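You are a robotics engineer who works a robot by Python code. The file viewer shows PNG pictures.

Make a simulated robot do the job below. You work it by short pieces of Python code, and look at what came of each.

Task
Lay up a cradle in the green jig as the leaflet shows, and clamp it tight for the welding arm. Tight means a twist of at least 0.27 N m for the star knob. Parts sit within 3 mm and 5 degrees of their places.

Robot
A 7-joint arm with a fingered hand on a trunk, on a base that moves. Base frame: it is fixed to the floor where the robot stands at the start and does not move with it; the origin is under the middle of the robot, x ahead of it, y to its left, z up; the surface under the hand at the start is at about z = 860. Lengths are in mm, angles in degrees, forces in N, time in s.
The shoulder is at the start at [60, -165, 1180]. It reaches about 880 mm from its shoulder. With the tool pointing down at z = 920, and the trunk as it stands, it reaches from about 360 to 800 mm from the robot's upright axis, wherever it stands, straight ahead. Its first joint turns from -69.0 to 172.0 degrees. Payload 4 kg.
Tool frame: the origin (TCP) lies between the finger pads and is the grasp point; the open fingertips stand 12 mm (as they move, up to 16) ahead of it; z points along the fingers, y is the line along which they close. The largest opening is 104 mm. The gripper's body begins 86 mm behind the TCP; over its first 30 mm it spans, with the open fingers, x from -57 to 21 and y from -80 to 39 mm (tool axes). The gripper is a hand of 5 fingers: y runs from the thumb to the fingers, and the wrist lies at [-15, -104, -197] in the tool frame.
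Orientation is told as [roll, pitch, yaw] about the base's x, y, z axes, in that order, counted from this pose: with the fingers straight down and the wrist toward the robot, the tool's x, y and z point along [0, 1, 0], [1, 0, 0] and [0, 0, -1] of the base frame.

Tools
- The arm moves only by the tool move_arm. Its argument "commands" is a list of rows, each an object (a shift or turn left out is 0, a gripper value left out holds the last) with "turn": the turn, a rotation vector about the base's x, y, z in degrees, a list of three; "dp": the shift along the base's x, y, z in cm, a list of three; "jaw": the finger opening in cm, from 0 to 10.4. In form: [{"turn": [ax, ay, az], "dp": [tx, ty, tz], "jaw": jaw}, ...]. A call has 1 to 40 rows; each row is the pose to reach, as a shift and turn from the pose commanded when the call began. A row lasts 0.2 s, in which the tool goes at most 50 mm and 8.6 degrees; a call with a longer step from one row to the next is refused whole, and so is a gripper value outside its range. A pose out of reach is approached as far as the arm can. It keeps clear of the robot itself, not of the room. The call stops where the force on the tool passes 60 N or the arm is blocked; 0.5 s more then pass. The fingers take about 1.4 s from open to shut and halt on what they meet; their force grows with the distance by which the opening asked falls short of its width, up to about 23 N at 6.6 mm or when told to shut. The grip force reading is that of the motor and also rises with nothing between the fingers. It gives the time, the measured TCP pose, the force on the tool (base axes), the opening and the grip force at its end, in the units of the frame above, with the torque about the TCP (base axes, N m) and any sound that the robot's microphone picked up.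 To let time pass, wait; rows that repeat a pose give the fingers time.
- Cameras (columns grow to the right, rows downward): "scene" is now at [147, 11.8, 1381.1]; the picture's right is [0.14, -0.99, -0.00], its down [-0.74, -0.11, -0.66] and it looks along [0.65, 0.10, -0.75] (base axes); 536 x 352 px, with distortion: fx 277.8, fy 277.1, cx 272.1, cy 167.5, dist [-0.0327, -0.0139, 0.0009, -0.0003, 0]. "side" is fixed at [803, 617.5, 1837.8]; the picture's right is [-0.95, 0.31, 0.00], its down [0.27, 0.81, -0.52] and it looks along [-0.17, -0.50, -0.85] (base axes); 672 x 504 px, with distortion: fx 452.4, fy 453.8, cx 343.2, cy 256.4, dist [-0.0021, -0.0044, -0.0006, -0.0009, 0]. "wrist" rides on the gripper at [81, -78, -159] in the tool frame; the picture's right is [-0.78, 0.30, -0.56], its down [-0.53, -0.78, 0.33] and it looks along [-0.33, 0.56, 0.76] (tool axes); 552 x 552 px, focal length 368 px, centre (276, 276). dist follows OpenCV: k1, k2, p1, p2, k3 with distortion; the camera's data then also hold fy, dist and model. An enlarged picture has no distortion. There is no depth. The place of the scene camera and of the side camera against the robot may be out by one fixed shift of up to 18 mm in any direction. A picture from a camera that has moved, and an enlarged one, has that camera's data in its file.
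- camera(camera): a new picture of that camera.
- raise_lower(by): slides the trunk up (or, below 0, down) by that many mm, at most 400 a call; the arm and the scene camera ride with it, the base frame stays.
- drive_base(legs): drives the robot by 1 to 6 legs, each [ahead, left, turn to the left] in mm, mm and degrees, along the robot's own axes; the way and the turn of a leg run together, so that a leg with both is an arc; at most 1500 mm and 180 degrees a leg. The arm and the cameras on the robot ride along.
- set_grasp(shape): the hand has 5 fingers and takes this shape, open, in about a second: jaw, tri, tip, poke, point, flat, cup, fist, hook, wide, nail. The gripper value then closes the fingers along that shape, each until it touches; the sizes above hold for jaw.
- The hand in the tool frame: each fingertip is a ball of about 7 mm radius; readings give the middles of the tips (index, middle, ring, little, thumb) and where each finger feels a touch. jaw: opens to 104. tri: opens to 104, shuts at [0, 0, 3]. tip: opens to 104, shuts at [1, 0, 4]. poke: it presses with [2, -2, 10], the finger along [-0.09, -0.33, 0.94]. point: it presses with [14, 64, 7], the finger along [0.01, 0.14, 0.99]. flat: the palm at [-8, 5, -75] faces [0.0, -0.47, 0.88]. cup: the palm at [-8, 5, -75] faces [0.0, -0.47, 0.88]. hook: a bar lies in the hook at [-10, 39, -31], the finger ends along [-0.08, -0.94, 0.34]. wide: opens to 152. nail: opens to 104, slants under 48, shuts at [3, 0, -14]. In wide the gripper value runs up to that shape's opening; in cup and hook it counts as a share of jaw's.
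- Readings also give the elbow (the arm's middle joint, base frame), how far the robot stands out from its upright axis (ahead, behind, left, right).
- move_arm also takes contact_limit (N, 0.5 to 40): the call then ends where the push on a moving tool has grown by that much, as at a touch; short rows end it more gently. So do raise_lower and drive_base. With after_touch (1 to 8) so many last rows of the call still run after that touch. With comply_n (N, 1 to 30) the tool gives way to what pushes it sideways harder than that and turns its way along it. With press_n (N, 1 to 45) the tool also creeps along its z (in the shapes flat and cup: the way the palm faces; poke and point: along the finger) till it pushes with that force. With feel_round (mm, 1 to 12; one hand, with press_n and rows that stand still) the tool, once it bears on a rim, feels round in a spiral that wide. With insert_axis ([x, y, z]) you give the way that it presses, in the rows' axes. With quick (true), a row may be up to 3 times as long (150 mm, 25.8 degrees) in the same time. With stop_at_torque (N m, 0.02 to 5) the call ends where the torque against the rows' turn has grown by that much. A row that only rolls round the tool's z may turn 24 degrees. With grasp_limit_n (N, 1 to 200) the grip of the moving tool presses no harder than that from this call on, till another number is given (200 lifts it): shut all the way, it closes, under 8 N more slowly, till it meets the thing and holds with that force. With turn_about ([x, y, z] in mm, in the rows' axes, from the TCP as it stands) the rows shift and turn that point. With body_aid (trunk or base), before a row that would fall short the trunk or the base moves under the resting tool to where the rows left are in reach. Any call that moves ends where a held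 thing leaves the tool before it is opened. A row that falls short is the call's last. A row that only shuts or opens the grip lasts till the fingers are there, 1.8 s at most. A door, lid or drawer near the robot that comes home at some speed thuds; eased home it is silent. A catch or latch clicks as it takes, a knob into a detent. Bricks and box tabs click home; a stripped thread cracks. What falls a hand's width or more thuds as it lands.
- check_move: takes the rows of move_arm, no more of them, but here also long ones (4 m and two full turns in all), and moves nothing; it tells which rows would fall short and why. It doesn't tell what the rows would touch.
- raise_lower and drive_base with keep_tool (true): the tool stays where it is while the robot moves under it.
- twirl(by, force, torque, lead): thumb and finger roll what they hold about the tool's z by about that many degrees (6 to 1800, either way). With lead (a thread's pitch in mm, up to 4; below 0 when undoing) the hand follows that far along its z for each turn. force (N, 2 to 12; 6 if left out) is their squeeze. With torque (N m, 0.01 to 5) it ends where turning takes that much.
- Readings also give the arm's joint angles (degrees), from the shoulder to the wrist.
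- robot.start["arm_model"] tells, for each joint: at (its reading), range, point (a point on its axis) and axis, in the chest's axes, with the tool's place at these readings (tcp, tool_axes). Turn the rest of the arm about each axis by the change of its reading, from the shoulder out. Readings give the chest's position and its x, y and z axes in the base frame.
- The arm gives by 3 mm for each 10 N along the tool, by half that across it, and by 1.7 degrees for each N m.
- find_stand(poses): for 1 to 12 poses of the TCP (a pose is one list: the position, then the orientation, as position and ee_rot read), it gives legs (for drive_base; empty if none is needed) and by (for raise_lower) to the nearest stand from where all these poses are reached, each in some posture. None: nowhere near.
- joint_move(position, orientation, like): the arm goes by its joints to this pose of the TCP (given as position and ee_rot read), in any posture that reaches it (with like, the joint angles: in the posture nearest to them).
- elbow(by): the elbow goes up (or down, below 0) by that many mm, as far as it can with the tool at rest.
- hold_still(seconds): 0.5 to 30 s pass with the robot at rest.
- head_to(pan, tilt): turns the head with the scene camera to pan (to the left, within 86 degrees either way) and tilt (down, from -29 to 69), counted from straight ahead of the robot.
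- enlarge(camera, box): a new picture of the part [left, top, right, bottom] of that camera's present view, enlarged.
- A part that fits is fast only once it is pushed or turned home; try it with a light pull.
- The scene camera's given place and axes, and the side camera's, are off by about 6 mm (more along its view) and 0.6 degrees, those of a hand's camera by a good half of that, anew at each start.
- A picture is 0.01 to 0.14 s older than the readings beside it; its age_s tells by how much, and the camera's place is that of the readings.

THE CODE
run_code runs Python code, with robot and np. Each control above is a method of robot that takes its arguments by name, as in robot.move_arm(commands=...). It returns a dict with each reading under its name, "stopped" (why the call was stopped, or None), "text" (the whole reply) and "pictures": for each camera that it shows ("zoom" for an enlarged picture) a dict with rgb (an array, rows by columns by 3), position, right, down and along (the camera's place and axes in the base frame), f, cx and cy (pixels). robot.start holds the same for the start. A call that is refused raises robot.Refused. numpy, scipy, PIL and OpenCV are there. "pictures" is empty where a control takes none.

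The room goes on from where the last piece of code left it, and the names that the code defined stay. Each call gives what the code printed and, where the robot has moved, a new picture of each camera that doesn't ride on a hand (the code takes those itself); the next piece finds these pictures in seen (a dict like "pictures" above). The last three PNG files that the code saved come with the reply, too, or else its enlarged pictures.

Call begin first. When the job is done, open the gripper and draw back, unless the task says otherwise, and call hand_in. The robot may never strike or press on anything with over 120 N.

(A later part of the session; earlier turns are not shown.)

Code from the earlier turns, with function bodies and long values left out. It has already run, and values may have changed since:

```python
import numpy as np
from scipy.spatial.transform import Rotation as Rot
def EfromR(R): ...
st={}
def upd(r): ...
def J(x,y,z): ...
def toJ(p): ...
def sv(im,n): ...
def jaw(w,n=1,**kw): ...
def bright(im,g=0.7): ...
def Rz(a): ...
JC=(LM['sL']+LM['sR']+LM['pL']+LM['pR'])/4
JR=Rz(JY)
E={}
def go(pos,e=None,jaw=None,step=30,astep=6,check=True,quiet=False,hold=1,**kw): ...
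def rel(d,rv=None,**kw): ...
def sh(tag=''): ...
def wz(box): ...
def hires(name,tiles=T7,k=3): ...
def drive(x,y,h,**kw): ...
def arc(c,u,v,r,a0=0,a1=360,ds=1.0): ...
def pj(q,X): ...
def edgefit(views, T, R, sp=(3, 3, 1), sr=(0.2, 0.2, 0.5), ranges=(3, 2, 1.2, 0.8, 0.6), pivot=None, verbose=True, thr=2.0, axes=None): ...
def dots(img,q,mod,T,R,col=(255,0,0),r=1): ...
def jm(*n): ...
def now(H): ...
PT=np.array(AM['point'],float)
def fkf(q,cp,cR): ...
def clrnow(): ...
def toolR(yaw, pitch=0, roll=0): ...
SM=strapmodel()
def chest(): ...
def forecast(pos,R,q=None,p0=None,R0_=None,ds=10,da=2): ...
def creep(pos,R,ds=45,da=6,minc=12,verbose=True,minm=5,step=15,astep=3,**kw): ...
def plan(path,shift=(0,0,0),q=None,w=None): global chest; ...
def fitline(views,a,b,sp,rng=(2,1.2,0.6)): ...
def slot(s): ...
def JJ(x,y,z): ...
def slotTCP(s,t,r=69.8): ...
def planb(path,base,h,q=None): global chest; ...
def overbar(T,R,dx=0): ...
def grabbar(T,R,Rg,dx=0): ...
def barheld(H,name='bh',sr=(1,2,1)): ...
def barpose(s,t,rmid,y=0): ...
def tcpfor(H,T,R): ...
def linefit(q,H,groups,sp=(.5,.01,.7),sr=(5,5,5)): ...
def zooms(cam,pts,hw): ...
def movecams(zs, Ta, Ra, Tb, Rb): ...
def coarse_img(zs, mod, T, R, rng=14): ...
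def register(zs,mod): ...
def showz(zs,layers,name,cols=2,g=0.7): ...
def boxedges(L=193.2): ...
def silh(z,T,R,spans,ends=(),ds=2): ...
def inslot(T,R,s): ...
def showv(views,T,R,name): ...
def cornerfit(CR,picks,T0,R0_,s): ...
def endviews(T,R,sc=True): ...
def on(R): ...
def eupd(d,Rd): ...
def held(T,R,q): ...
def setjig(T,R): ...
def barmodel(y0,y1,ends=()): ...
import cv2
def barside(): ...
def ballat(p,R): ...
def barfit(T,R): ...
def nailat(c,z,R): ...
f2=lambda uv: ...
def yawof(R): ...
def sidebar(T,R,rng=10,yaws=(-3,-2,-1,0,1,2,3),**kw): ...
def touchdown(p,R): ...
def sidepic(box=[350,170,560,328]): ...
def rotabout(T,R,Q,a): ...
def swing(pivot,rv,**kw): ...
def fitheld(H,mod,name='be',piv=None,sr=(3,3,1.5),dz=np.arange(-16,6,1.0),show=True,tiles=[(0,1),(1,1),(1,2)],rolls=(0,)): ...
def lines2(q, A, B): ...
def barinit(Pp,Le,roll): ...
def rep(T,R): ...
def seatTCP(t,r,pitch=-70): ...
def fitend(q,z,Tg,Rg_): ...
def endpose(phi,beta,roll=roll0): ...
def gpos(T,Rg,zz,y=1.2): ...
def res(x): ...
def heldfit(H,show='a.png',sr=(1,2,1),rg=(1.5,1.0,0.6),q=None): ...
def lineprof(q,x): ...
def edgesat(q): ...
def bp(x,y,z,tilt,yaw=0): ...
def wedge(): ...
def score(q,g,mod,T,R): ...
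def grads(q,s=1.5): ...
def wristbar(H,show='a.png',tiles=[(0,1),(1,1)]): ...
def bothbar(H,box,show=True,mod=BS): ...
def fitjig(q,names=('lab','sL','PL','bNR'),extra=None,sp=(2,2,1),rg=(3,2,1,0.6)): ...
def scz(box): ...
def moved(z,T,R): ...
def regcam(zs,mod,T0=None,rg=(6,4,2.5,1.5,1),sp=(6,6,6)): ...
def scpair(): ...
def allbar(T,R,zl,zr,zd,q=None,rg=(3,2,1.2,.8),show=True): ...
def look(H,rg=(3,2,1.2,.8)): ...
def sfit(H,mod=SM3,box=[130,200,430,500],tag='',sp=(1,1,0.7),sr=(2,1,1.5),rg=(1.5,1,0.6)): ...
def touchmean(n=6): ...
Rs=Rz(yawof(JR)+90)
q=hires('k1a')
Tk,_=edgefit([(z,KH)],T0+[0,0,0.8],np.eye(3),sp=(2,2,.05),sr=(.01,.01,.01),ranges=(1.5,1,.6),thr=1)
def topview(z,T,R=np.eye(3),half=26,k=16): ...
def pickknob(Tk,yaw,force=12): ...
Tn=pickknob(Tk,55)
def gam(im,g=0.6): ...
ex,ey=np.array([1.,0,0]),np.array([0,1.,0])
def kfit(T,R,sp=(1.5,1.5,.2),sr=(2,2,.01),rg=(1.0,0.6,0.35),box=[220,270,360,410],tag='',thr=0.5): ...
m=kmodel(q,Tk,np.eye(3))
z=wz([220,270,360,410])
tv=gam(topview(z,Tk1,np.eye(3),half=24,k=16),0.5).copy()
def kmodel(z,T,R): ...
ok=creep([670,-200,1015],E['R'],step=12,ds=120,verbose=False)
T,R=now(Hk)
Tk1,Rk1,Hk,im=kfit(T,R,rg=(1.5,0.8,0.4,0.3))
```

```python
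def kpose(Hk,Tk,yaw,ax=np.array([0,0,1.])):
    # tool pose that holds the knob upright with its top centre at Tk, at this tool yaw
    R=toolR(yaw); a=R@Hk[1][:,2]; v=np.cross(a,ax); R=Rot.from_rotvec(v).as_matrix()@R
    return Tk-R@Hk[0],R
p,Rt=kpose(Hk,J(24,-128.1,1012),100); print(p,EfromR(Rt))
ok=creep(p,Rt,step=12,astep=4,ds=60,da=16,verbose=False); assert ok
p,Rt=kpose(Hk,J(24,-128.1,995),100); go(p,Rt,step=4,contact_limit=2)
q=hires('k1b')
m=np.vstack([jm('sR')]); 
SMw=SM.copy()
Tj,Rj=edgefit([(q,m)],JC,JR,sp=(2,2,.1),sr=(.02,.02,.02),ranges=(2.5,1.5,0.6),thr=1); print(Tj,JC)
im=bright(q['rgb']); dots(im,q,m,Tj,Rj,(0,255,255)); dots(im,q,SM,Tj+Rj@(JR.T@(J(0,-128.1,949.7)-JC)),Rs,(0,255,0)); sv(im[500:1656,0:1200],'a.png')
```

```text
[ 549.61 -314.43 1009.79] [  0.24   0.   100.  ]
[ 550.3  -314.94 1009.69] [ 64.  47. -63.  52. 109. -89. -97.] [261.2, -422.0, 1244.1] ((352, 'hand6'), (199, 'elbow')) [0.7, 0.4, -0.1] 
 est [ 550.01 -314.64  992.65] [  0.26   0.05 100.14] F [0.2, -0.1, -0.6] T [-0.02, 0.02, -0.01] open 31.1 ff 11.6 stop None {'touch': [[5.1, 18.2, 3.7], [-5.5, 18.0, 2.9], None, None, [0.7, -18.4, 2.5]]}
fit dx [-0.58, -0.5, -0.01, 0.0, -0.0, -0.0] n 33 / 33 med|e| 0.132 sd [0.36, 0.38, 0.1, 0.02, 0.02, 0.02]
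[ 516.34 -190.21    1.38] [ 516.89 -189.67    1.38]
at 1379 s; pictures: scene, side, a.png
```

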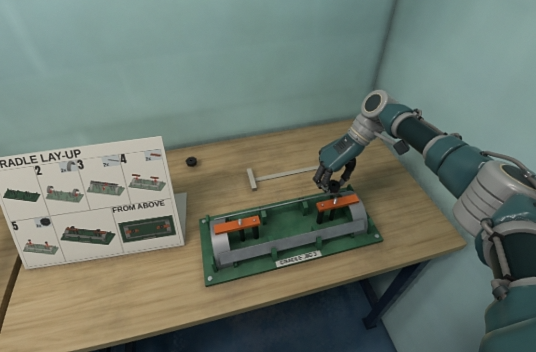

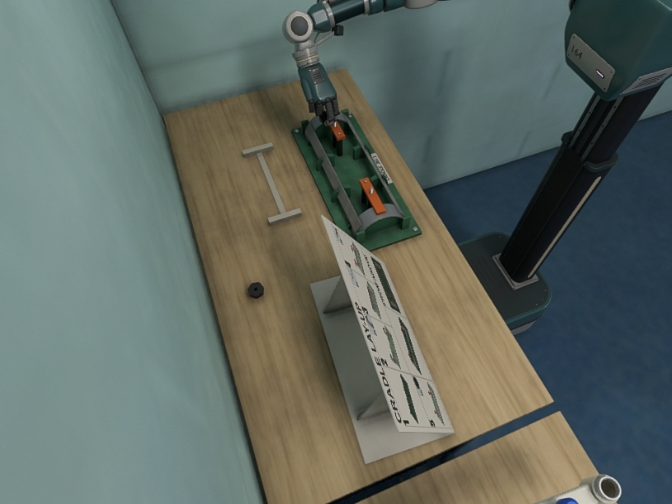

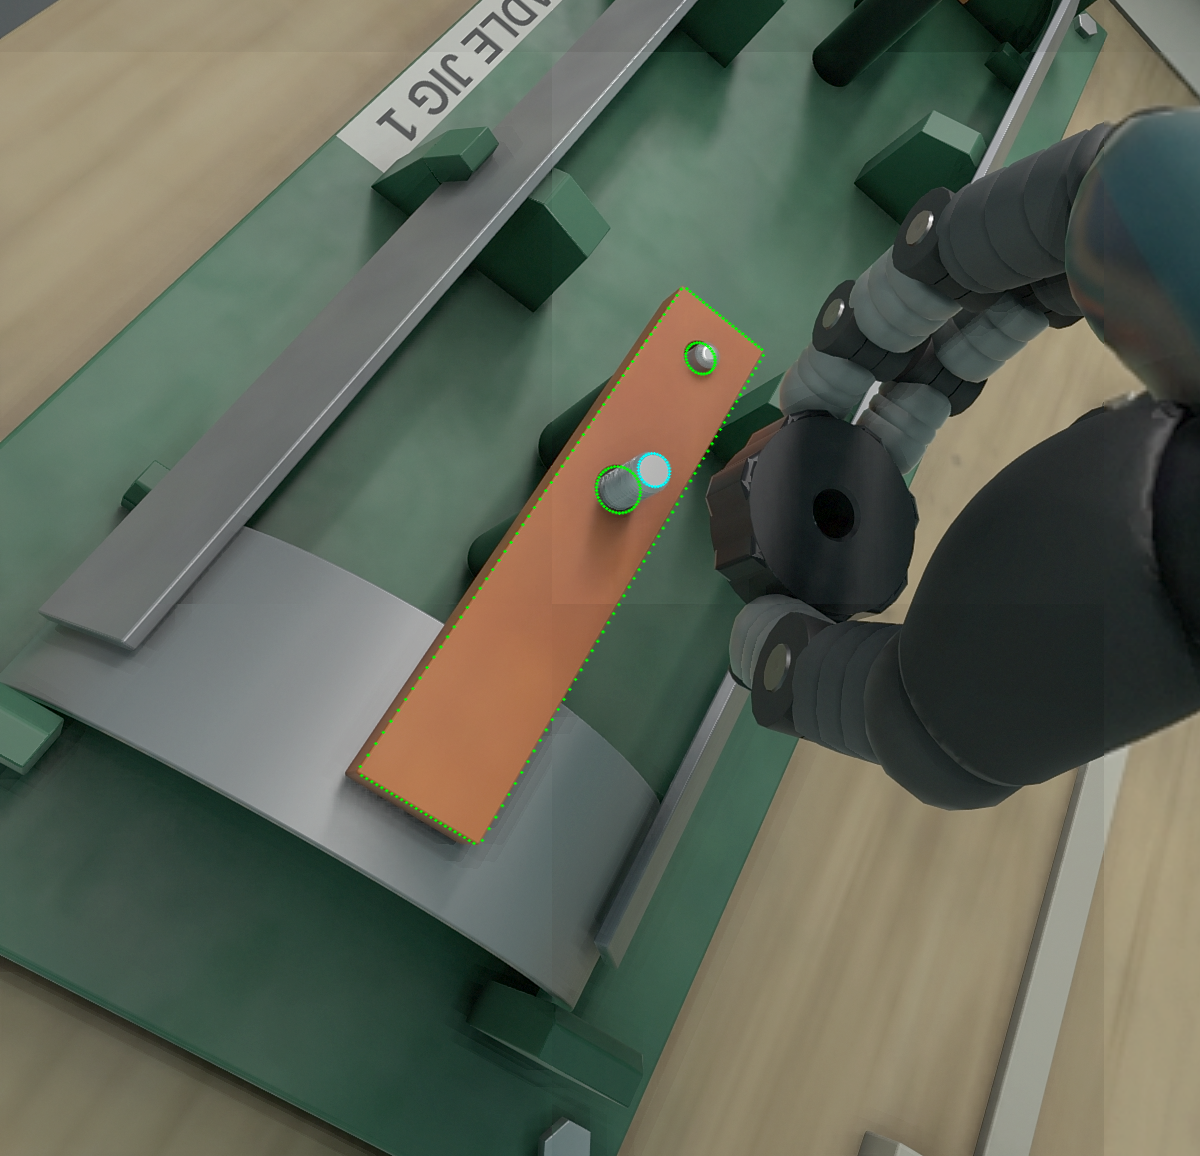

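```python
setjig(Tj,Rj); SRt=J(0,-128.1,966.1); print(SRt)
T,R=now(Hk); T,R,Hk,im=kfit(T,R,rg=(1,0.6,0.3),sp=(1,1,.1))
p,Rt=kpose(Hk,SRt+[0,0,28],100); go(p,Rt,step=4,contact_limit=2)
p,Rt=kpose(Hk,SRt+[0,0,26],100); go(p,Rt,step=1,contact_limit=2,quiet=True)
T,R=now(Hk); T,R,Hk,im=kfit(T,R,rg=(1,0.6,0.3),sp=(1,1,.1)); print('rel',T-SRt)
p,Rt=kpose(Hk,SRt+[0,0,12],100); go(p,Rt,step=0.5,contact_limit=2.5)
upd(robot.hold_still(seconds=1)); sh()
T,R=now(Hk); T,R,Hk2,im=kfit(T,R,rg=(1,0.6,0.3),sp=(1,1,.3)); print('rel',T-SRt); sv(im,'a.png')
```

```text
[ 525.44 -315.68  967.78]
fit dx [-0.04, 0.22, -0.0, -1.09, -0.42, 0.0] n 182 / 202 med|e| 0.064 sd [0.08, 0.04, 0.1, 0.47, 0.31, 0.01]
 knob [ 550.22 -313.62  996.51] axis tilt [-1.07  0.52] in tool [-0.37  0.97 -3.86]
 est [ 525.18 -316.24  991.91] [ 1.24 -0.51 99.93] F [0.1, 1.0, 0.5] T [-0.01, -0.01, 0.0] open 31.1 ff 12.1 stop None {'touch': [[6.4, 18.3, 4.1], [-6.6, 18.1, 3.3], None, None, [0.1, -18.2, 2.9]]}
fit dx [-0.01, -0.0, -0.0, -0.25, 0.04, -0.0] n 193 / 202 med|e| 0.065 sd [0.08, 0.04, 0.1, 0.43, 0.28, 0.01]
 knob [ 525.59 -315.36  993.79] axis tilt [-0.16  0.14] in tool [-0.36  0.96 -3.86]
rel [ 0.15  0.32 26.01]
 est [ 525.12 -316.11  975.75] [ 1.17 -0.91 99.88] F [2.5, 1.1, -1.0] T [0.03, -0.01, 0.02] open 31.0 ff 11.9 stop stopped in row 30: the force on the tool changed by as much as was asked; the commanded pose now lies on the row's line, as far along as the tool got {'touch': [[5.7, 17.3, 4.2], [-6.1, 19.2, 4.6], None, None, [0.5, -16.3, 3.0]], 'stopped in row 30': "the force on the tool changed by as much as was asked; the commanded pose now lies on the row's line, as far along as the tool got"}
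 est [ 525.12 -316.11  975.75] [ 1.17 -0.91 99.88] F [1.7, 2.3, -1.1] T [-0.02, -0.01, 0.04] open 31.8 ff 11.5 stop None {'mean force': [2.19, 1.22, -1.31], 'touch': [[5.7, 19.0, 3.8], [-5.7, 19.0, 2.8], None, None, [0.4, -16.7, 3.7]]}
fit dx [0.51, -0.37, -0.01, -0.47, -0.59, 0.0] n 194 / 202 med|e| 0.073 sd [0.18, 0.06, 0.25, 0.45, 0.34, 0.01]
 knob [ 526.02 -315.04  979.6 ] axis tilt [-0.89 -0.15] in tool [-0.99  0.96 -3.86]
rel [ 0.59  0.64 11.82]
at 1389 s; pictures: scene, side, a.png
```

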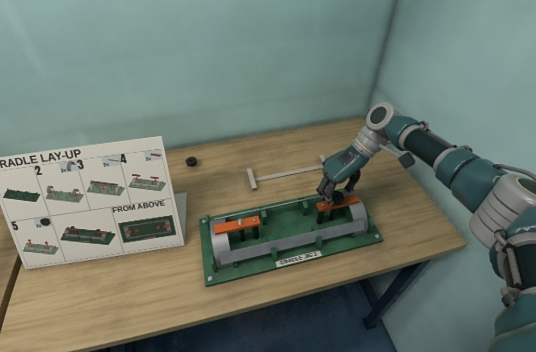

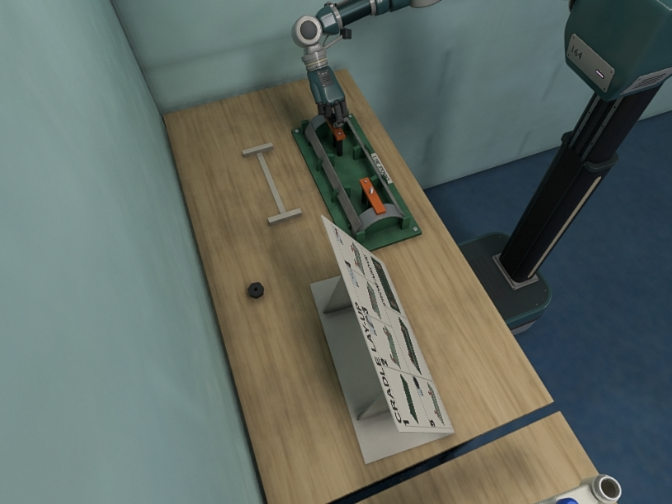

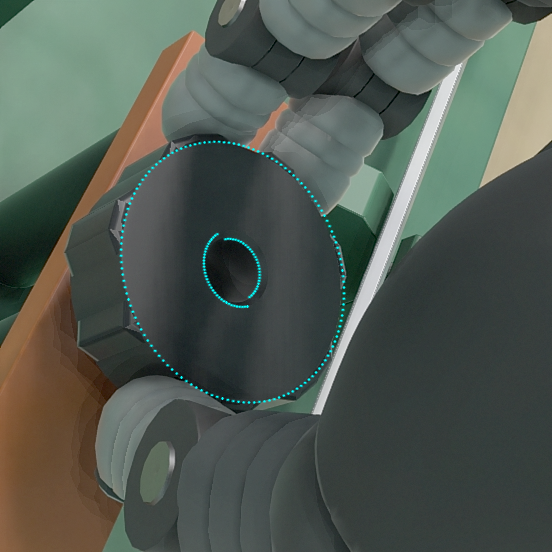

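```python
def meanft(n=4):
    F=[];Tq=[]
    for i in range(n):
        r=upd(robot.hold_still(seconds=0.5)); F.append(r.get('mean force',r['ft_force'])); Tq.append(r['ft_torque'])
    return np.mean(F,0),np.mean(Tq,0)
print(st['text'])
rel([0.6,0.3,-0.3],hold=2)
print(meanft())
rel([0,0,-1.0],step=0.5,hold=2,contact_limit=3)
print(meanft())
T,R=now(Hk2); T,R,Hk2,im=kfit(T,R,rg=(1,0.6,0.3),sp=(1,1,.3)); print('rel',T-SRt); sv(im,'a.png')
```

```text
time_s: 1389.4
position: [524.9, -316.0, 975.5]
ee_rot: [1.2, -0.9, 99.9]
ft_force: [1.7, 2.3, -1.1]
mean force: [2.19, 1.22, -1.31]
ft_torque: [-0.02, -0.01, 0.04]
opening: 31.8
finger_force: 11.5
shape: tri
fingertips: [[7.9, 23.1, 3.8], [-8.7, 23.4, 2.6], [-24.9, -4.4, -64.4], [-36.5, -5.4, -71.3], [0.3, -23.4, 3.5]]
touch: [[5.7, 19.0, 3.8], [-5.7, 19.0, 2.8], -, -, [0.4, -16.7, 3.7]]
joint angles: [58.9, 49.9, -64.0, 56.4, 110.7, -85.1, -97.8]
elbow: [243.2, -432.9, 1230.8]
trunk travel left (down, up): [-841.0, 69.0]
robot x, y, heading: [-44.3, -34.4, 3.4]
stands out: [625.0, 240.0, 240.0, 491.0]
chest position: [-40.1, -40.1, 1346.7]
chest axes: [[0.9983, 0.0585, -0.0034], [-0.0585, 0.9983, 0.0033], [0.0036, -0.0031, 1.0]]
head pan, tilt: [-14.9, 45.1]
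 est [ 525.53 -315.91  975.48] [ 1.19 -0.91 99.93] F [0.5, 1.1, -1.4] T [0.03, 0.02, 0.04] open 31.5 ff 12.2 stop None {'mean force': [0.45, 0.59, -0.84], 'touch': [[5.7, 18.8, 4.4], [-5.8, 18.1, 3.2], None, None, [-0.3, -18.2, 2.5]]}
(array([-0.11,  1.06, -0.84]), array([ 0.03, -0.01,  0.04]))
 est [ 525.41 -315.9   974.58] [ 1.18 -0.9  99.91] F [0.7, 0.4, 1.3] T [0.01, -0.02, 0.02] open 32.3 ff 11.9 stop None {'mean force': [0.79, 0.2, 1.3], 'touch': [[6.3, 18.5, 3.8], [-6.7, 17.4, 3.6], None, None, [-0.1, -17.5, 3.4]]}
(array([0.74, 0.11, 1.69]), array([-0.01,  0.01,  0.01]))
fit dx [-0.12, -0.03, 0.08, -0.63, -1.11, 0.0] n 191 / 202 med|e| 0.074 sd [0.18, 0.06, 0.25, 0.45, 0.36, 0.01]
 knob [ 526.24 -314.95  978.52] axis tilt [-2.11 -0.48] in tool [-0.9   0.86 -3.94]
rel [ 0.8   0.74 10.74]
at 1395 s; pictures: scene, side, a.png
```

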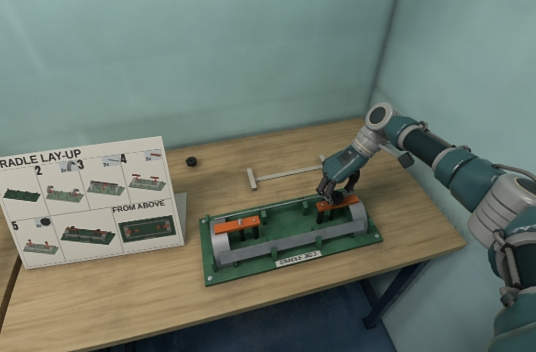

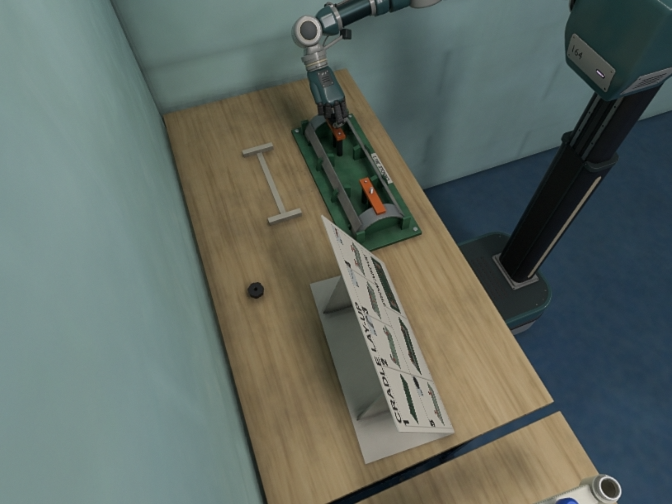

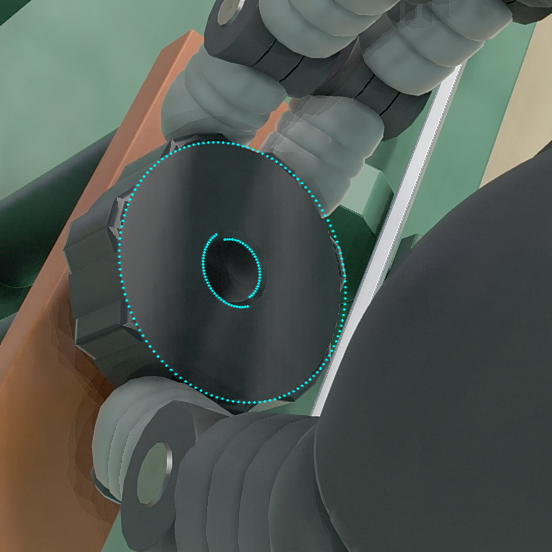

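```python
AX=np.array([526.0,-315.1,0.]); TURN=[0.]
def tyaw(): return EfromR(E['R'])[2]
def turn(deg,lim=0.12,astep=4,pitch=1.25,corr=True,**kw):
    # turn about the vertical through AX; deg<0 is clockwise from above
    y0=tyaw(); piv=np.array([AX[0],AX[1],E['p'][2]]); Rr=Rz(deg)
    p=piv+Rr@(E['p']-piv)+[0,0,pitch*deg/360]; R=Rr@E['R']
    qq,mg,cl,low=forecast(p,R); assert mg[0]>8 and cl>15,(mg,cl)
    r=go(p,R,astep=astep,step=5,hold=2,quiet=True,**({'stop_at_torque':lim} if lim else {}),**kw)
    F=np.array(st.get('mean force',st['ft_force']))
    print('yaw',round(tyaw(),1),E['p'],'F',F,'T',st['ft_torque'],'open',st['opening'],'ff',st['finger_force'],st['stopped'] or '',st.get('sound',''))
    return tyaw()-y0,F
print([k for k in st.keys()])
for i in range(4):
    d,F=turn(-32); TURN[0]+=d
    if st['stopped'] or np.linalg.norm(F)>7: break
print(TURN)
z=wz([220,270,360,410]); sv(gam(z['rgb']),'a.png')
```

```text
['stopped', 'text', 'time_s', 'position', 'ee_rot', 'ft_force', 'mean force', 'ft_torque', 'opening', 'finger_force', 'shape', 'fingertips', 'touch', 'joint angles', 'elbow', 'trunk travel left (down, up)', 'robot x, y, heading', 'stands out', 'chest position', 'chest axes', 'head pan, tilt']
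Traceback (most recent call last):
  File "code228", line 14, in <module>
    d,F=turn(-32); TURN[0]+=d
        ~~~~^^^^^
  File "code228", line 7, in turn
    qq,mg,cl,low=forecast(p,R); assert mg[0]>8 and cl>15,(mg,cl)
                 ~~~~~~~~^^^^^
  File "code61", line 4, in forecast
    _,t,Rt,_=fkf(q,cp,cR); p0=t if p0 is None else p0; R0_=Rt if R0_ is None else R0_
             ~~~^^^^^^^^^
  File "code32", line 7, in fkf
    pts[i]=R@PT[i]+t; axs[i]=R@AX[i]
                             ~^~~~~~
ValueError: matmul: Input operand 1 does not have enough dimensions (has 0, gufunc core with signature (n?,k),(k,m?)->(n?,m?) requires 1)
at 1395 s; pictures: none, as the robot has not moved
```

```python
KAX=AX.copy()
am=robot.start['arm_model']; print(am if not isinstance(am,dict) else {k:v for k,v in am.items()}); print(PT)
```

```text
{'at': [117.96, 15.95, -79.95, 92.3, -98.54, 97.81, -104.98], 'range': [[-66.0, 170.0], [-23.0, 147.0], [-147.0, 147.0], [2.0, 144.0], [-164.0, 164.0], [-115.0, 115.0], [-172.0, 172.0]], 'point': [[56.8, -93.6, 0.2], [56.8, -163.6, 0.3], [143.3, -191.5, 46.5], [348.3, -237.9, 160.0], [377.9, -144.6, 196.1], [404.5, 63.7, 253.1], [437.7, 63.7, 209.3]], 'axis': [[0.0, -1.0, 0.0012], [0.4712, -0.0011, -0.882], [0.8481, -0.2742, 0.4534], [-0.5063, -0.1668, 0.8461], [0.1223, 0.9573, 0.2619], [-0.769, 0.2582, -0.5847], [0.605, -0.0015, -0.7963]], 'slides': [False, False, False, False, False, False, False], 'tcp': [509.7, 78.4, 56.3], 'tool_axes': [[0.0007, 1.0, -0.0013], [1.0, -0.0007, 0.004], [0.0039, -0.0013, -1.0]]}
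[[  56.8  -93.6    0.2]
 [  56.8 -163.6    0.3]
 [ 143.3 -191.5   46.5]
 [ 348.3 -237.9  160. ]
 [ 377.9 -144.6  196.1]
 [ 404.5   63.7  253.1]
 [ 437.7   63.7  209.3]]
at 1395 s; pictures: none, as the robot has not moved
```

```python
AX=np.array(am['axis'],float); AX/=np.linalg.norm(AX,axis=1)[:,None]
cp,cR=chest(); print(fkf(st['joint angles'],cp,cR)[1],st['position'],clrnow())
def turn(deg,lim=0.12,astep=4,pitch=1.25,**kw):
    y0=tyaw(); piv=np.array([KAX[0],KAX[1],E['p'][2]]); Rr=Rz(deg)
    p=piv+Rr@(E['p']-piv)+[0,0,pitch*deg/360]; R=Rr@E['R']
    qq,mg,cl,low=forecast(p,R); assert mg[0]>8 and cl>15,(mg,cl)
    r=go(p,R,astep=astep,step=5,hold=2,quiet=True,**({'stop_at_torque':lim} if lim else {}),**kw)
    F=np.array(st.get('mean force',st['ft_force']))
    print('yaw',round(tyaw(),1),E['p'],'F',F,'T',st['ft_torque'],'open',st['opening'],'ff',st['finger_force'],st['stopped'] or '',[ (k,v) for k,v in st.items() if 'sound' in k or 'hear' in k])
    return tyaw()-y0,F
for i in range(4):
    d,F=turn(-32); TURN[0]+=d
    if st['stopped'] or np.linalg.norm(F)>7: break
print(TURN)
z=wz([220,270,360,410]); sv(gam(z['rgb']),'a.png')
```

```text
[ 522.94 -314.88  976.53] [525.0, -315.9, 974.1] ((354, 'hand6'), (190, 'elbow'))
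yaw 68.1 [ 524.5  -316.19  974.38] F [-2.1  -0.65  0.87] T [-0.01, -0.01, 0.06] open 32.2 ff 11.8  []
yaw 35.7 [ 523.97 -315.36  974.5 ] F [ 0.65 -1.86 -0.95] T [0.0, 0.02, 0.07] open 32.3 ff 12.7  []
yaw 3.7 [ 524.9  -315.04  975.36] F [ 0.57 -3.14  1.25] T [0.02, 0.02, 0.03] open 32.1 ff 11.6  []
yaw -28.3 [ 525.22 -314.72  975.09] F [-0.65 -2.15 -0.26] T [0.0, -0.01, 0.02] open 32.2 ff 12.2  []
[np.float64(-128.17414356731086)]
at 1404 s; pictures: scene, side, a.png
```

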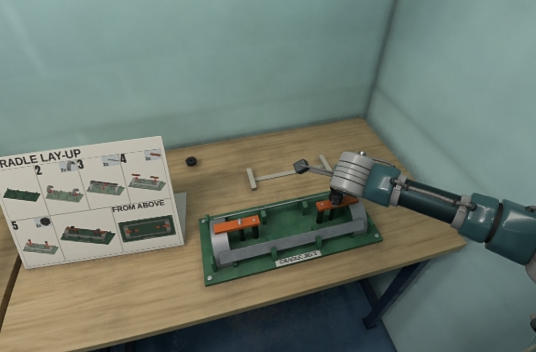

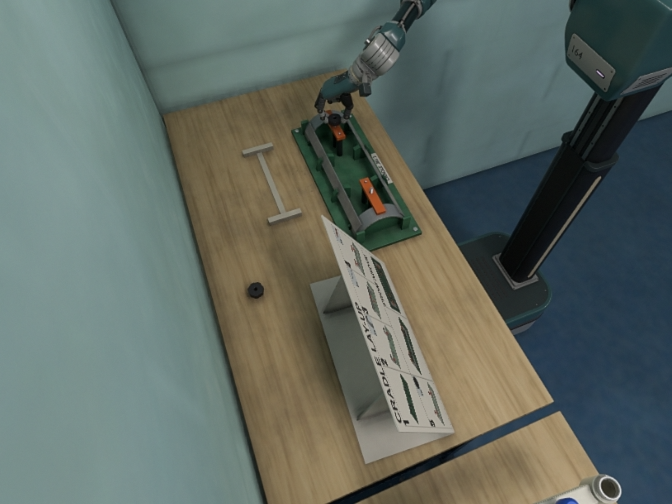

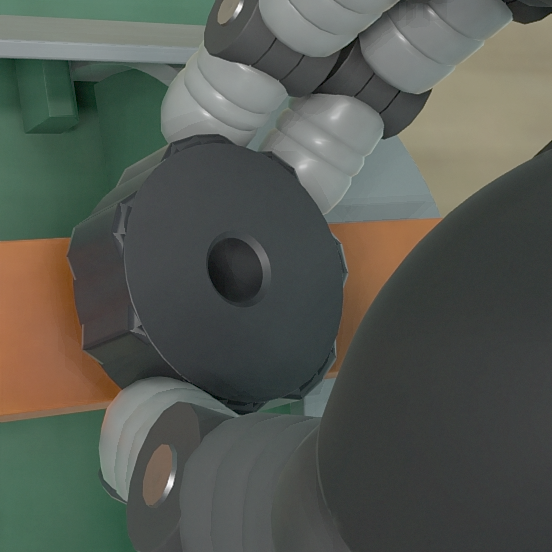

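```python
jaw(52,2); sh()
zA=wz([220,270,360,410])
def hpose(yaw,ztop):
    R=toolR(yaw,-0.8); return np.array([KAX[0],KAX[1],ztop])-R@np.array([0,0.6,-3.6]),R
ZT=979.0
def swingback(y1,ztop):
    y0=tyaw(); n=int(np.ceil(abs(y1-y0)/44))
    for i in range(1,n+1):
        p,R=hpose(y0+(y1-y0)*i/n,ztop); qq,mg,cl,low=forecast(p,R); assert mg[0]>8 and cl>15,(mg,cl)
        go(p,R,astep=7,step=10,hold=0,quiet=True); assert not st['stopped']
    go(p,R,hold=1,quiet=True)
swingback(100,ZT); sh(); print(st['joint angles'])
zB=wz([220,270,360,410])
T0=np.array([KAX[0],KAX[1],ZT]); I3=np.eye(3)
T,R=edgefit([(zA,kmodel(zA,T0,I3)),(zB,kmodel(zB,T0,I3))],T0,I3,sp=(2,2,2),sr=(1,1,.01),ranges=(1.5,.8,.4),thr=.5); print(T,toJ(T),np.degrees(R[:2,2]))
sv(np.hstack([gam(topview(zA,T,I3,24,12)),gam(topview(zB,T,I3,24,12))]),'a.png')
z=scz([315,185,375,225]); sv(gam(z['rgb'],.8),'b.png')
```

```text
est [ 525.22 -314.72  975.09] [  1.05  -1.15 -28.26] F [0.5, -0.6, -0.1] T [0.01, 0.0, 0.05] open 51.7 ff 0.0 stop None {'mean force': [-0.1, -0.87, -0.14]}
 est [ 526.6  -315.99  975.14] [-0.01 -0.91 99.97] F [-0.7, -0.3, 1.0] T [0.05, -0.01, 0.01] open 51.7 ff 0.1 stop None 
[59.9, 50.5, -66.2, 56.9, 112.4, -83.5, -98.7]
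fit dx [-0.54, -0.71, 1.11, 0.12, -1.08, -0.0] n 339 / 404 med|e| 0.11 sd [0.04, 0.04, 0.06, 0.27, 0.32, 0.01]
[ 525.46 -315.81  980.11] [   0.   -128.26  978.43] [-1.08 -0.12]
at 1412 s; pictures: scene, side, a.png, b.png
```

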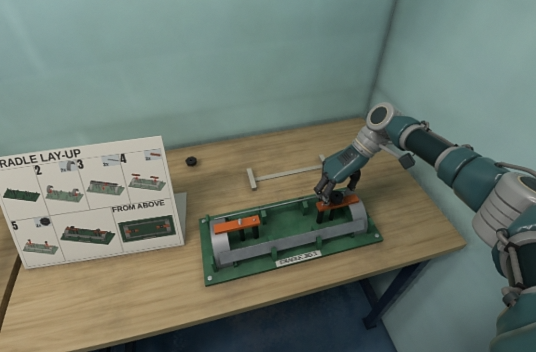

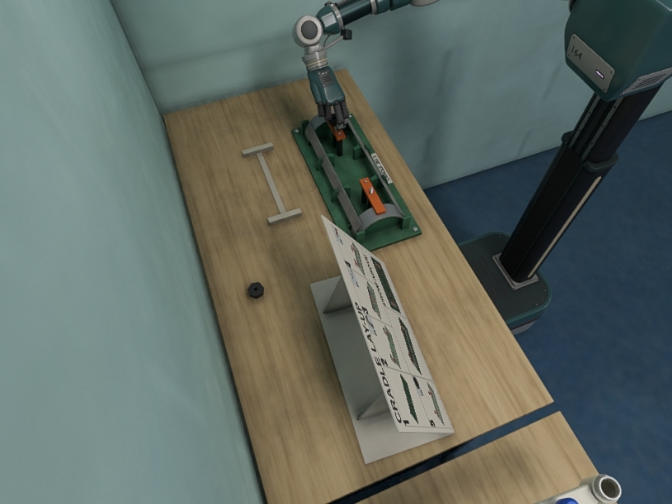

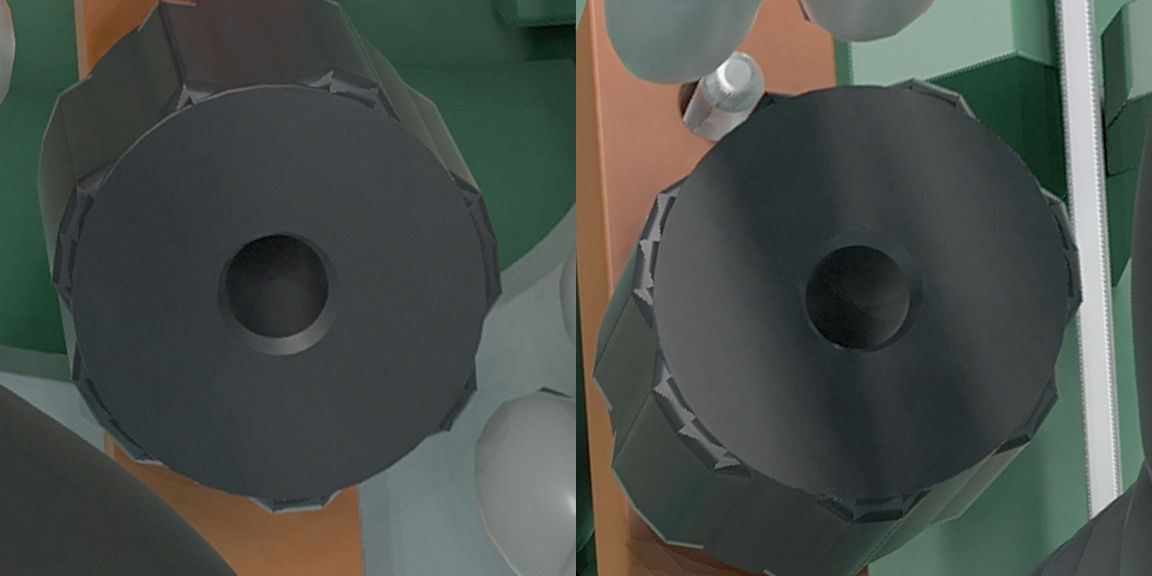

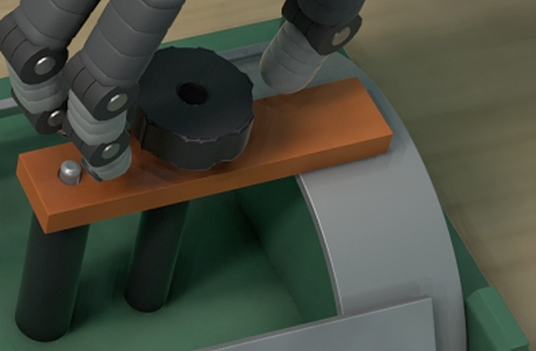

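```python
KAX=np.array([525.6,-315.6,0.]); ZT=979.3
def stroke(force=12,lim=0.12,y0=100,y1=-40):
    global ZT
    jaw(20,2,grasp_limit_n=force)
    tot=0; stop=False
    while tyaw()>y1+2:
        d,F=turn(max(-47,y1-tyaw()),lim=lim,astep=4.5); tot+=d
        if st['stopped'] or np.linalg.norm(F)>8 or st['ft_torque'][2]>0.15: stop=True; break
    TURN[0]+=tot; ZT+=1.25*tot/360
    print('stroke',round(tot),'total',round(TURN[0]),'ZT',round(ZT,2))
    return stop
for k in range(4):
    stop=stroke()
    if stop: break
    jaw(52,1); zA=wz([220,270,360,410]); swingback(100,ZT)
if not stop:
    zB=wz([220,270,360,410]); T0=np.array([KAX[0],KAX[1],ZT+.8])
    T,R=edgefit([(zA,kmodel(zA,T0,I3)),(zB,kmodel(zB,T0,I3))],T0,I3,sp=(2,2,2),sr=(1,1,.01),ranges=(1.5,.8,.4),thr=.5); print(T,toJ(T),np.degrees(R[:2,2]))
    sv(np.hstack([gam(topview(zA,T,I3,24,12)),gam(topview(zB,T,I3,24,12))]),'a.png')
z=scz([315,185,375,225]); sv(gam(z['rgb'],.8),'b.png')
```

```text
yaw 53.0 [ 525.72 -316.16  974.82] F [1.26 1.23 0.33] T [0.04, -0.01, 0.01] open 30.2 ff 12.5  []
yaw 6.1 [ 526.19 -316.59  974.87] F [-1.97  0.08 -0.04] T [0.02, -0.06, 0.03] open 29.6 ff 11.6  []
yaw -40.1 [ 525.97 -316.64  974.46] F [ 1.86 -0.32 -0.15] T [0.0, 0.01, 0.04] open 29.6 ff 12.2  []
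stroke -140 total -268 ZT 978.81
yaw 52.9 [ 525.57 -315.69  974.3 ] F [ 2.02 -1.27  0.58] T [0.0, -0.06, 0.05] open 30.2 ff 11.7  []
yaw 6.2 [ 525.9  -316.2   973.96] F [ 0.29 -0.23 -0.05] T [-0.01, 0.01, 0.04] open 30.1 ff 12.5  []
yaw -40.2 [ 524.79 -315.97  973.68] F [ 2.14 -1.16  1.08] T [-0.04, -0.04, 0.09] open 29.8 ff 12.0  []
stroke -140 total -408 ZT 978.33
yaw 52.9 [ 524.73 -315.59  974.71] F [0.61 2.32 0.03] T [0.01, -0.03, 0.01] open 28.2 ff 12.1  []
yaw 5.8 [ 525.4  -315.41  974.36] F [-1.12  1.15 -0.26] T [0.01, 0.02, 0.06] open 28.9 ff 12.5  []
yaw -40.0 [ 525.46 -315.25  974.39] F [ 2.74  1.65 -0.18] T [0.04, -0.01, 0.04] open 29.2 ff 11.8  []
stroke -140 total -548 ZT 977.84
yaw 53.1 [ 526.08 -316.37  973.99] F [0.79 1.62 0.32] T [-0.01, 0.02, 0.03] open 30.2 ff 11.8  []
yaw 5.9 [ 525.07 -315.72  973.07] F [0.61 3.51 0.06] T [0.01, -0.02, 0.03] open 30.2 ff 12.5  []
yaw -40.1 [ 525.31 -315.49  972.72] F [2.39 2.62 0.79] T [0.0, -0.04, 0.05] open 27.3 ff 12.3  []
stroke -140 total -688 ZT 977.35
fit dx [0.38, 0.77, -0.92, -1.32, -1.09, -0.0] n 356 / 404 med|e| 0.148 sd [0.04, 0.04, 0.05, 0.25, 0.34, 0.01]
[ 525.98 -314.83  977.23] [   0.59 -127.3   975.55] [-1.09  1.32]
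at 1486 s; pictures: scene, side, a.png, b.png
```

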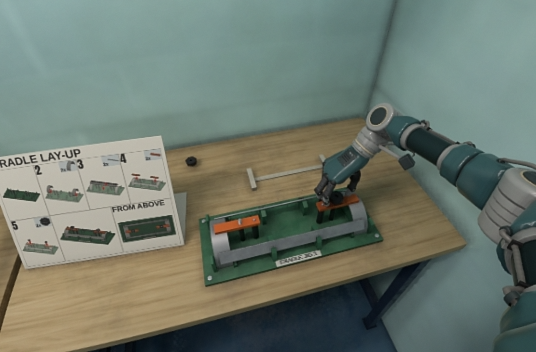

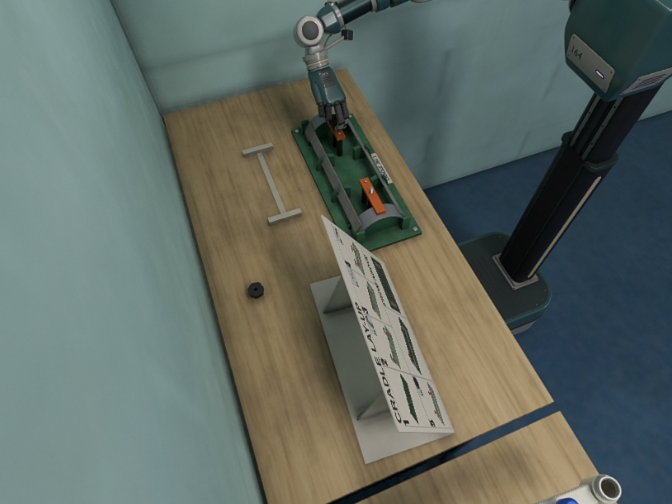

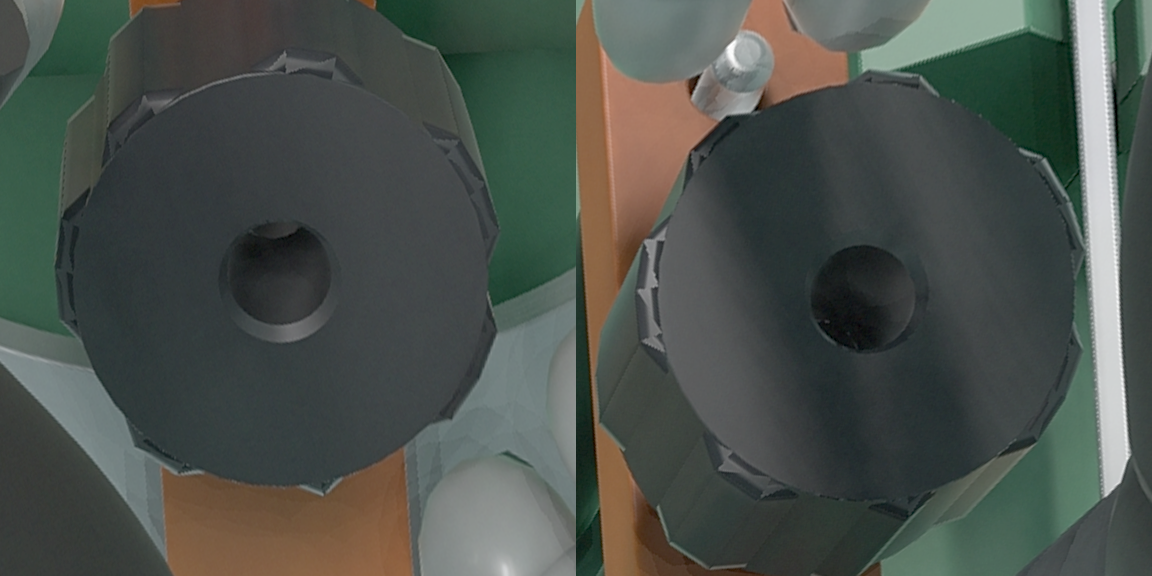

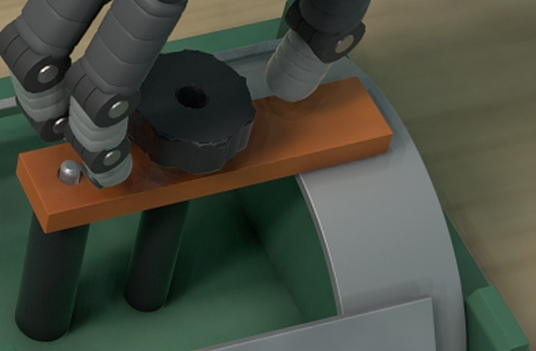

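```python
ZT-=0.3
for k in range(5):
    stop=stroke()
    if stop: break
    jaw(52,1); zA=wz([220,270,360,410]); swingback(100,ZT)
print(st['text'])
z=wz([220,270,360,410]); sv(gam(z['rgb']),'a.png')
z=scz([315,185,375,225]); sv(gam(z['rgb'],.8),'b.png')
```

```text
yaw 53.0 [ 525.63 -316.07  973.85] F [ 0.26  1.63 -0.13] T [0.02, -0.02, 0.02] open 29.2 ff 11.8  []
yaw 5.7 [ 525.87 -315.7   973.6 ] F [ 1.84 -0.43  0.24] T [0.04, -0.05, 0.04] open 29.2 ff 12.3  []
yaw -40.0 [ 524.94 -315.7   972.85] F [ 0.55 -0.97 -0.1 ] T [-0.02, 0.0, 0.05] open 29.2 ff 11.8  []
stroke -140 total -828 ZT 976.57
yaw 53.1 [ 524.44 -315.32  972.38] F [0.92 1.64 1.38] T [0.04, 0.0, 0.05] open 30.1 ff 12.3  []
yaw 5.9 [ 525.2  -314.2   972.31] F [0.91 0.61 1.58] T [0.01, -0.05, 0.03] open 29.8 ff 12.0  []
yaw -39.8 [ 525.99 -314.04  972.02] F [ 3.18 -0.46 -0.2 ] T [0.01, -0.04, 0.06] open 29.8 ff 12.1  []
stroke -140 total -968 ZT 976.08
yaw 52.9 [ 525.32 -315.78  970.88] F [-0.97  1.07 -0.26] T [0.0, 0.0, 0.02] open 30.2 ff 11.9  []
yaw 6.0 [ 525.44 -315.22  970.59] F [-0.04  0.28  0.07] T [0.0, -0.03, 0.0] open 30.2 ff 11.4  []
yaw -39.9 [ 525.81 -314.96  970.15] F [ 1.79 -0.74  1.3 ] T [-0.05, -0.05, 0.01] open 30.2 ff 11.8  []
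stroke -140 total -1108 ZT 975.6
yaw 52.7 [ 524.26 -317.06  970.34] F [2.23 1.61 0.24] T [-0.02, -0.02, 0.01] open 30.7 ff 12.7  []
yaw 5.9 [ 524.92 -315.49  970.84] F [-0.52 -1.01  0.08] T [0.01, 0.02, 0.05] open 30.9 ff 12.1  []
yaw -40.2 [ 524.4  -316.11  971.  ] F [-2.81 -2.03 -0.11] T [-0.04, -0.01, 0.05] open 30.5 ff 12.0  []
stroke -140 total -1248 ZT 975.11
yaw 53.0 [ 525.38 -315.98  971.26] F [0.18 0.6  0.13] T [0.01, -0.03, 0.01] open 31.5 ff 11.8  []
yaw 6.1 [ 525.24 -316.64  971.34] F [-1.19  0.16 -0.34] T [-0.02, 0.01, 0.06] open 31.5 ff 12.2  []
yaw -40.2 [ 526.26 -315.68  970.23] F [ 0.25 -0.2   0.1 ] T [0.0, -0.02, 0.09] open 31.1 ff 12.2  []
stroke -140 total -1388 ZT 974.63
time_s: 1576.4
position: [525.7, -316.3, 971.1]
ee_rot: [0.4, -0.9, 100.0]
ft_force: [0.5, -0.2, -0.6]
ft_torque: [0.0, -0.01, 0.01]
opening: 51.7
finger_force: 0.0
shape: tri
fingertips: [[8.2, 33.2, 4.3], [-7.4, 33.1, 3.0], [-24.5, -7.0, -56.0], [-36.8, -7.9, -61.3], [-0.1, -33.5, 2.7]]
joint angles: [67.3, 51.3, -82.5, 55.8, 122.6, -78.5, -101.8]
elbow: [250.3, -440.0, 1263.6]
joints allow a turn about the tool's z of: [60.0, -80.0]
trunk travel left (down, up): [-841.0, 69.0]
robot x, y, heading: [-44.3, -34.4, 3.3]
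stands out: [625.0, 240.0, 240.0, 490.0]
chest position: [-40.8, -40.1, 1348.4]
chest axes: [[0.9983, 0.0584, -0.0027], [-0.0584, 0.9983, 0.0036], [0.0029, -0.0034, 1.0]]
head pan, tilt: [-14.9, 45.1]
at 1576 s; pictures: scene, side, a.png, b.png
```

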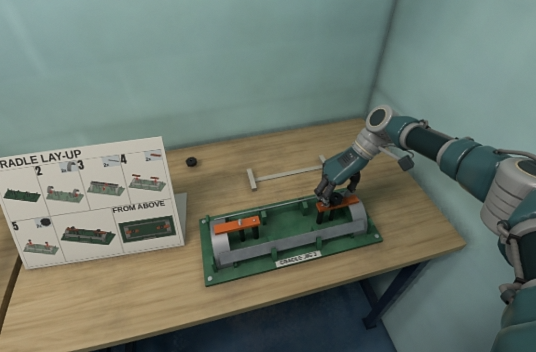

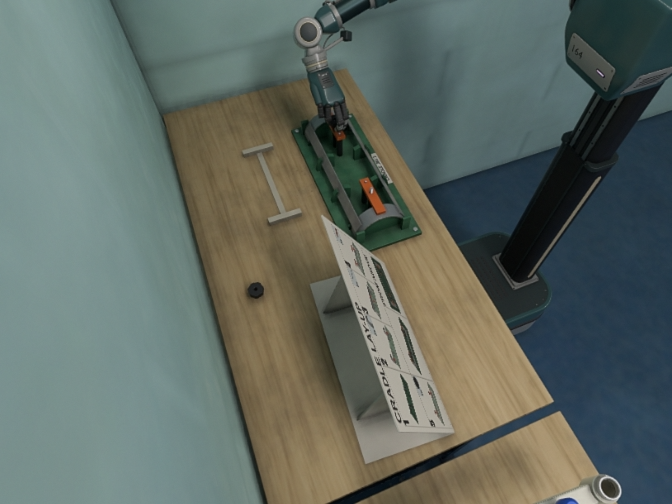

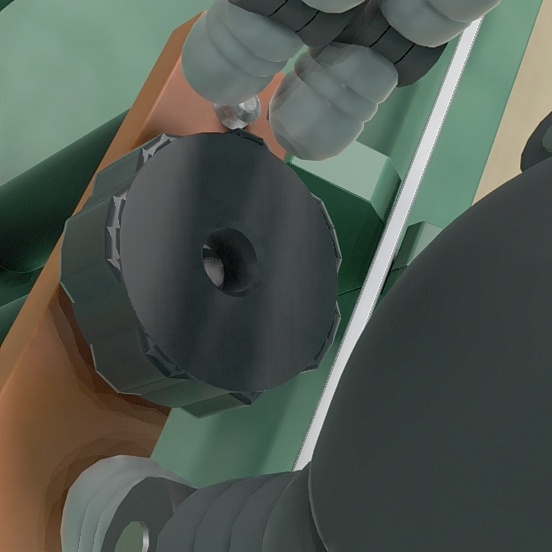

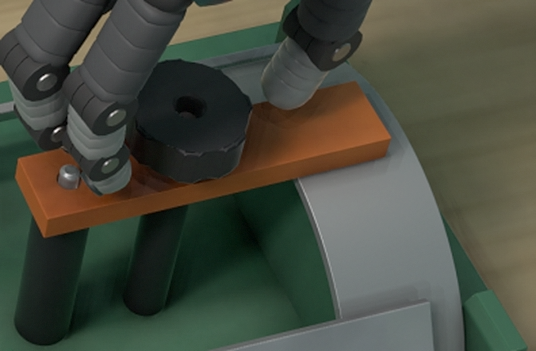

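```python
zB=wz([220,270,360,410]); T0=np.array([KAX[0],KAX[1],ZT+.8])
T,R=edgefit([(zA,kmodel(zA,T0,I3)),(zB,kmodel(zB,T0,I3))],T0,I3,sp=(2,2,2),sr=(.1,.1,.01),ranges=(1.5,.8,.4),thr=.5); print(T,toJ(T))
jaw(20,2,grasp_limit_n=14); print(meanft())
for i in range(7):
    d,F=turn(-20,lim=0.12,astep=3); TURN[0]+=d; ZT+=1.25*d/360
    if st['stopped'] or np.linalg.norm(F)>8 or st['ft_torque'][2]>0.13: break
print(meanft(),TURN)
z=wz([220,270,360,410]); sv(gam(z['rgb']),'a.png')
```

```text
fit dx [0.12, 0.52, 0.17, 0.02, -0.01, -0.0] n 366 / 404 med|e| 0.161 sd [0.04, 0.04, 0.05, 0.09, 0.1, 0.01]
[ 525.72 -315.08  975.6 ] [   0.31 -127.54  973.91]
(array([0.32, 2.77, 0.09]), array([ 0.02, -0.01,  0.01]))
yaw 80.0 [ 525.55 -316.66  970.27] F [0.07 0.45 0.23] T [0.04, 0.03, 0.06] open 30.5 ff 14.3  []
yaw 60.0 [ 525.78 -316.74  970.19] F [ 0.64 -0.16 -0.08] T [0.01, -0.02, 0.06] open 29.7 ff 14.6  []
yaw 39.9 [ 525.35 -316.61  970.27] F [1.97 0.09 0.38] T [0.0, -0.01, 0.06] open 29.9 ff 14.4  []
yaw 20.1 [ 524.79 -316.19  970.08] F [2.07 0.44 0.73] T [0.0, 0.0, 0.08] open 30.0 ff 13.9  []
yaw -0.0 [ 524.63 -316.03  969.79] F [ 2.56 -2.12  0.54] T [-0.02, -0.05, 0.08] open 30.2 ff 13.9  []
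yaw -19.8 [ 524.08 -316.01  969.94] F [ 2.41 -1.37  0.11] T [0.0, -0.05, 0.17] open 30.2 ff 13.5  []
(array([ 2.75, -1.56,  0.16]), array([0.  , 0.01, 0.14])) [np.float64(-1507.8525737358766)]
at 1594 s; pictures: scene, side, a.png
```

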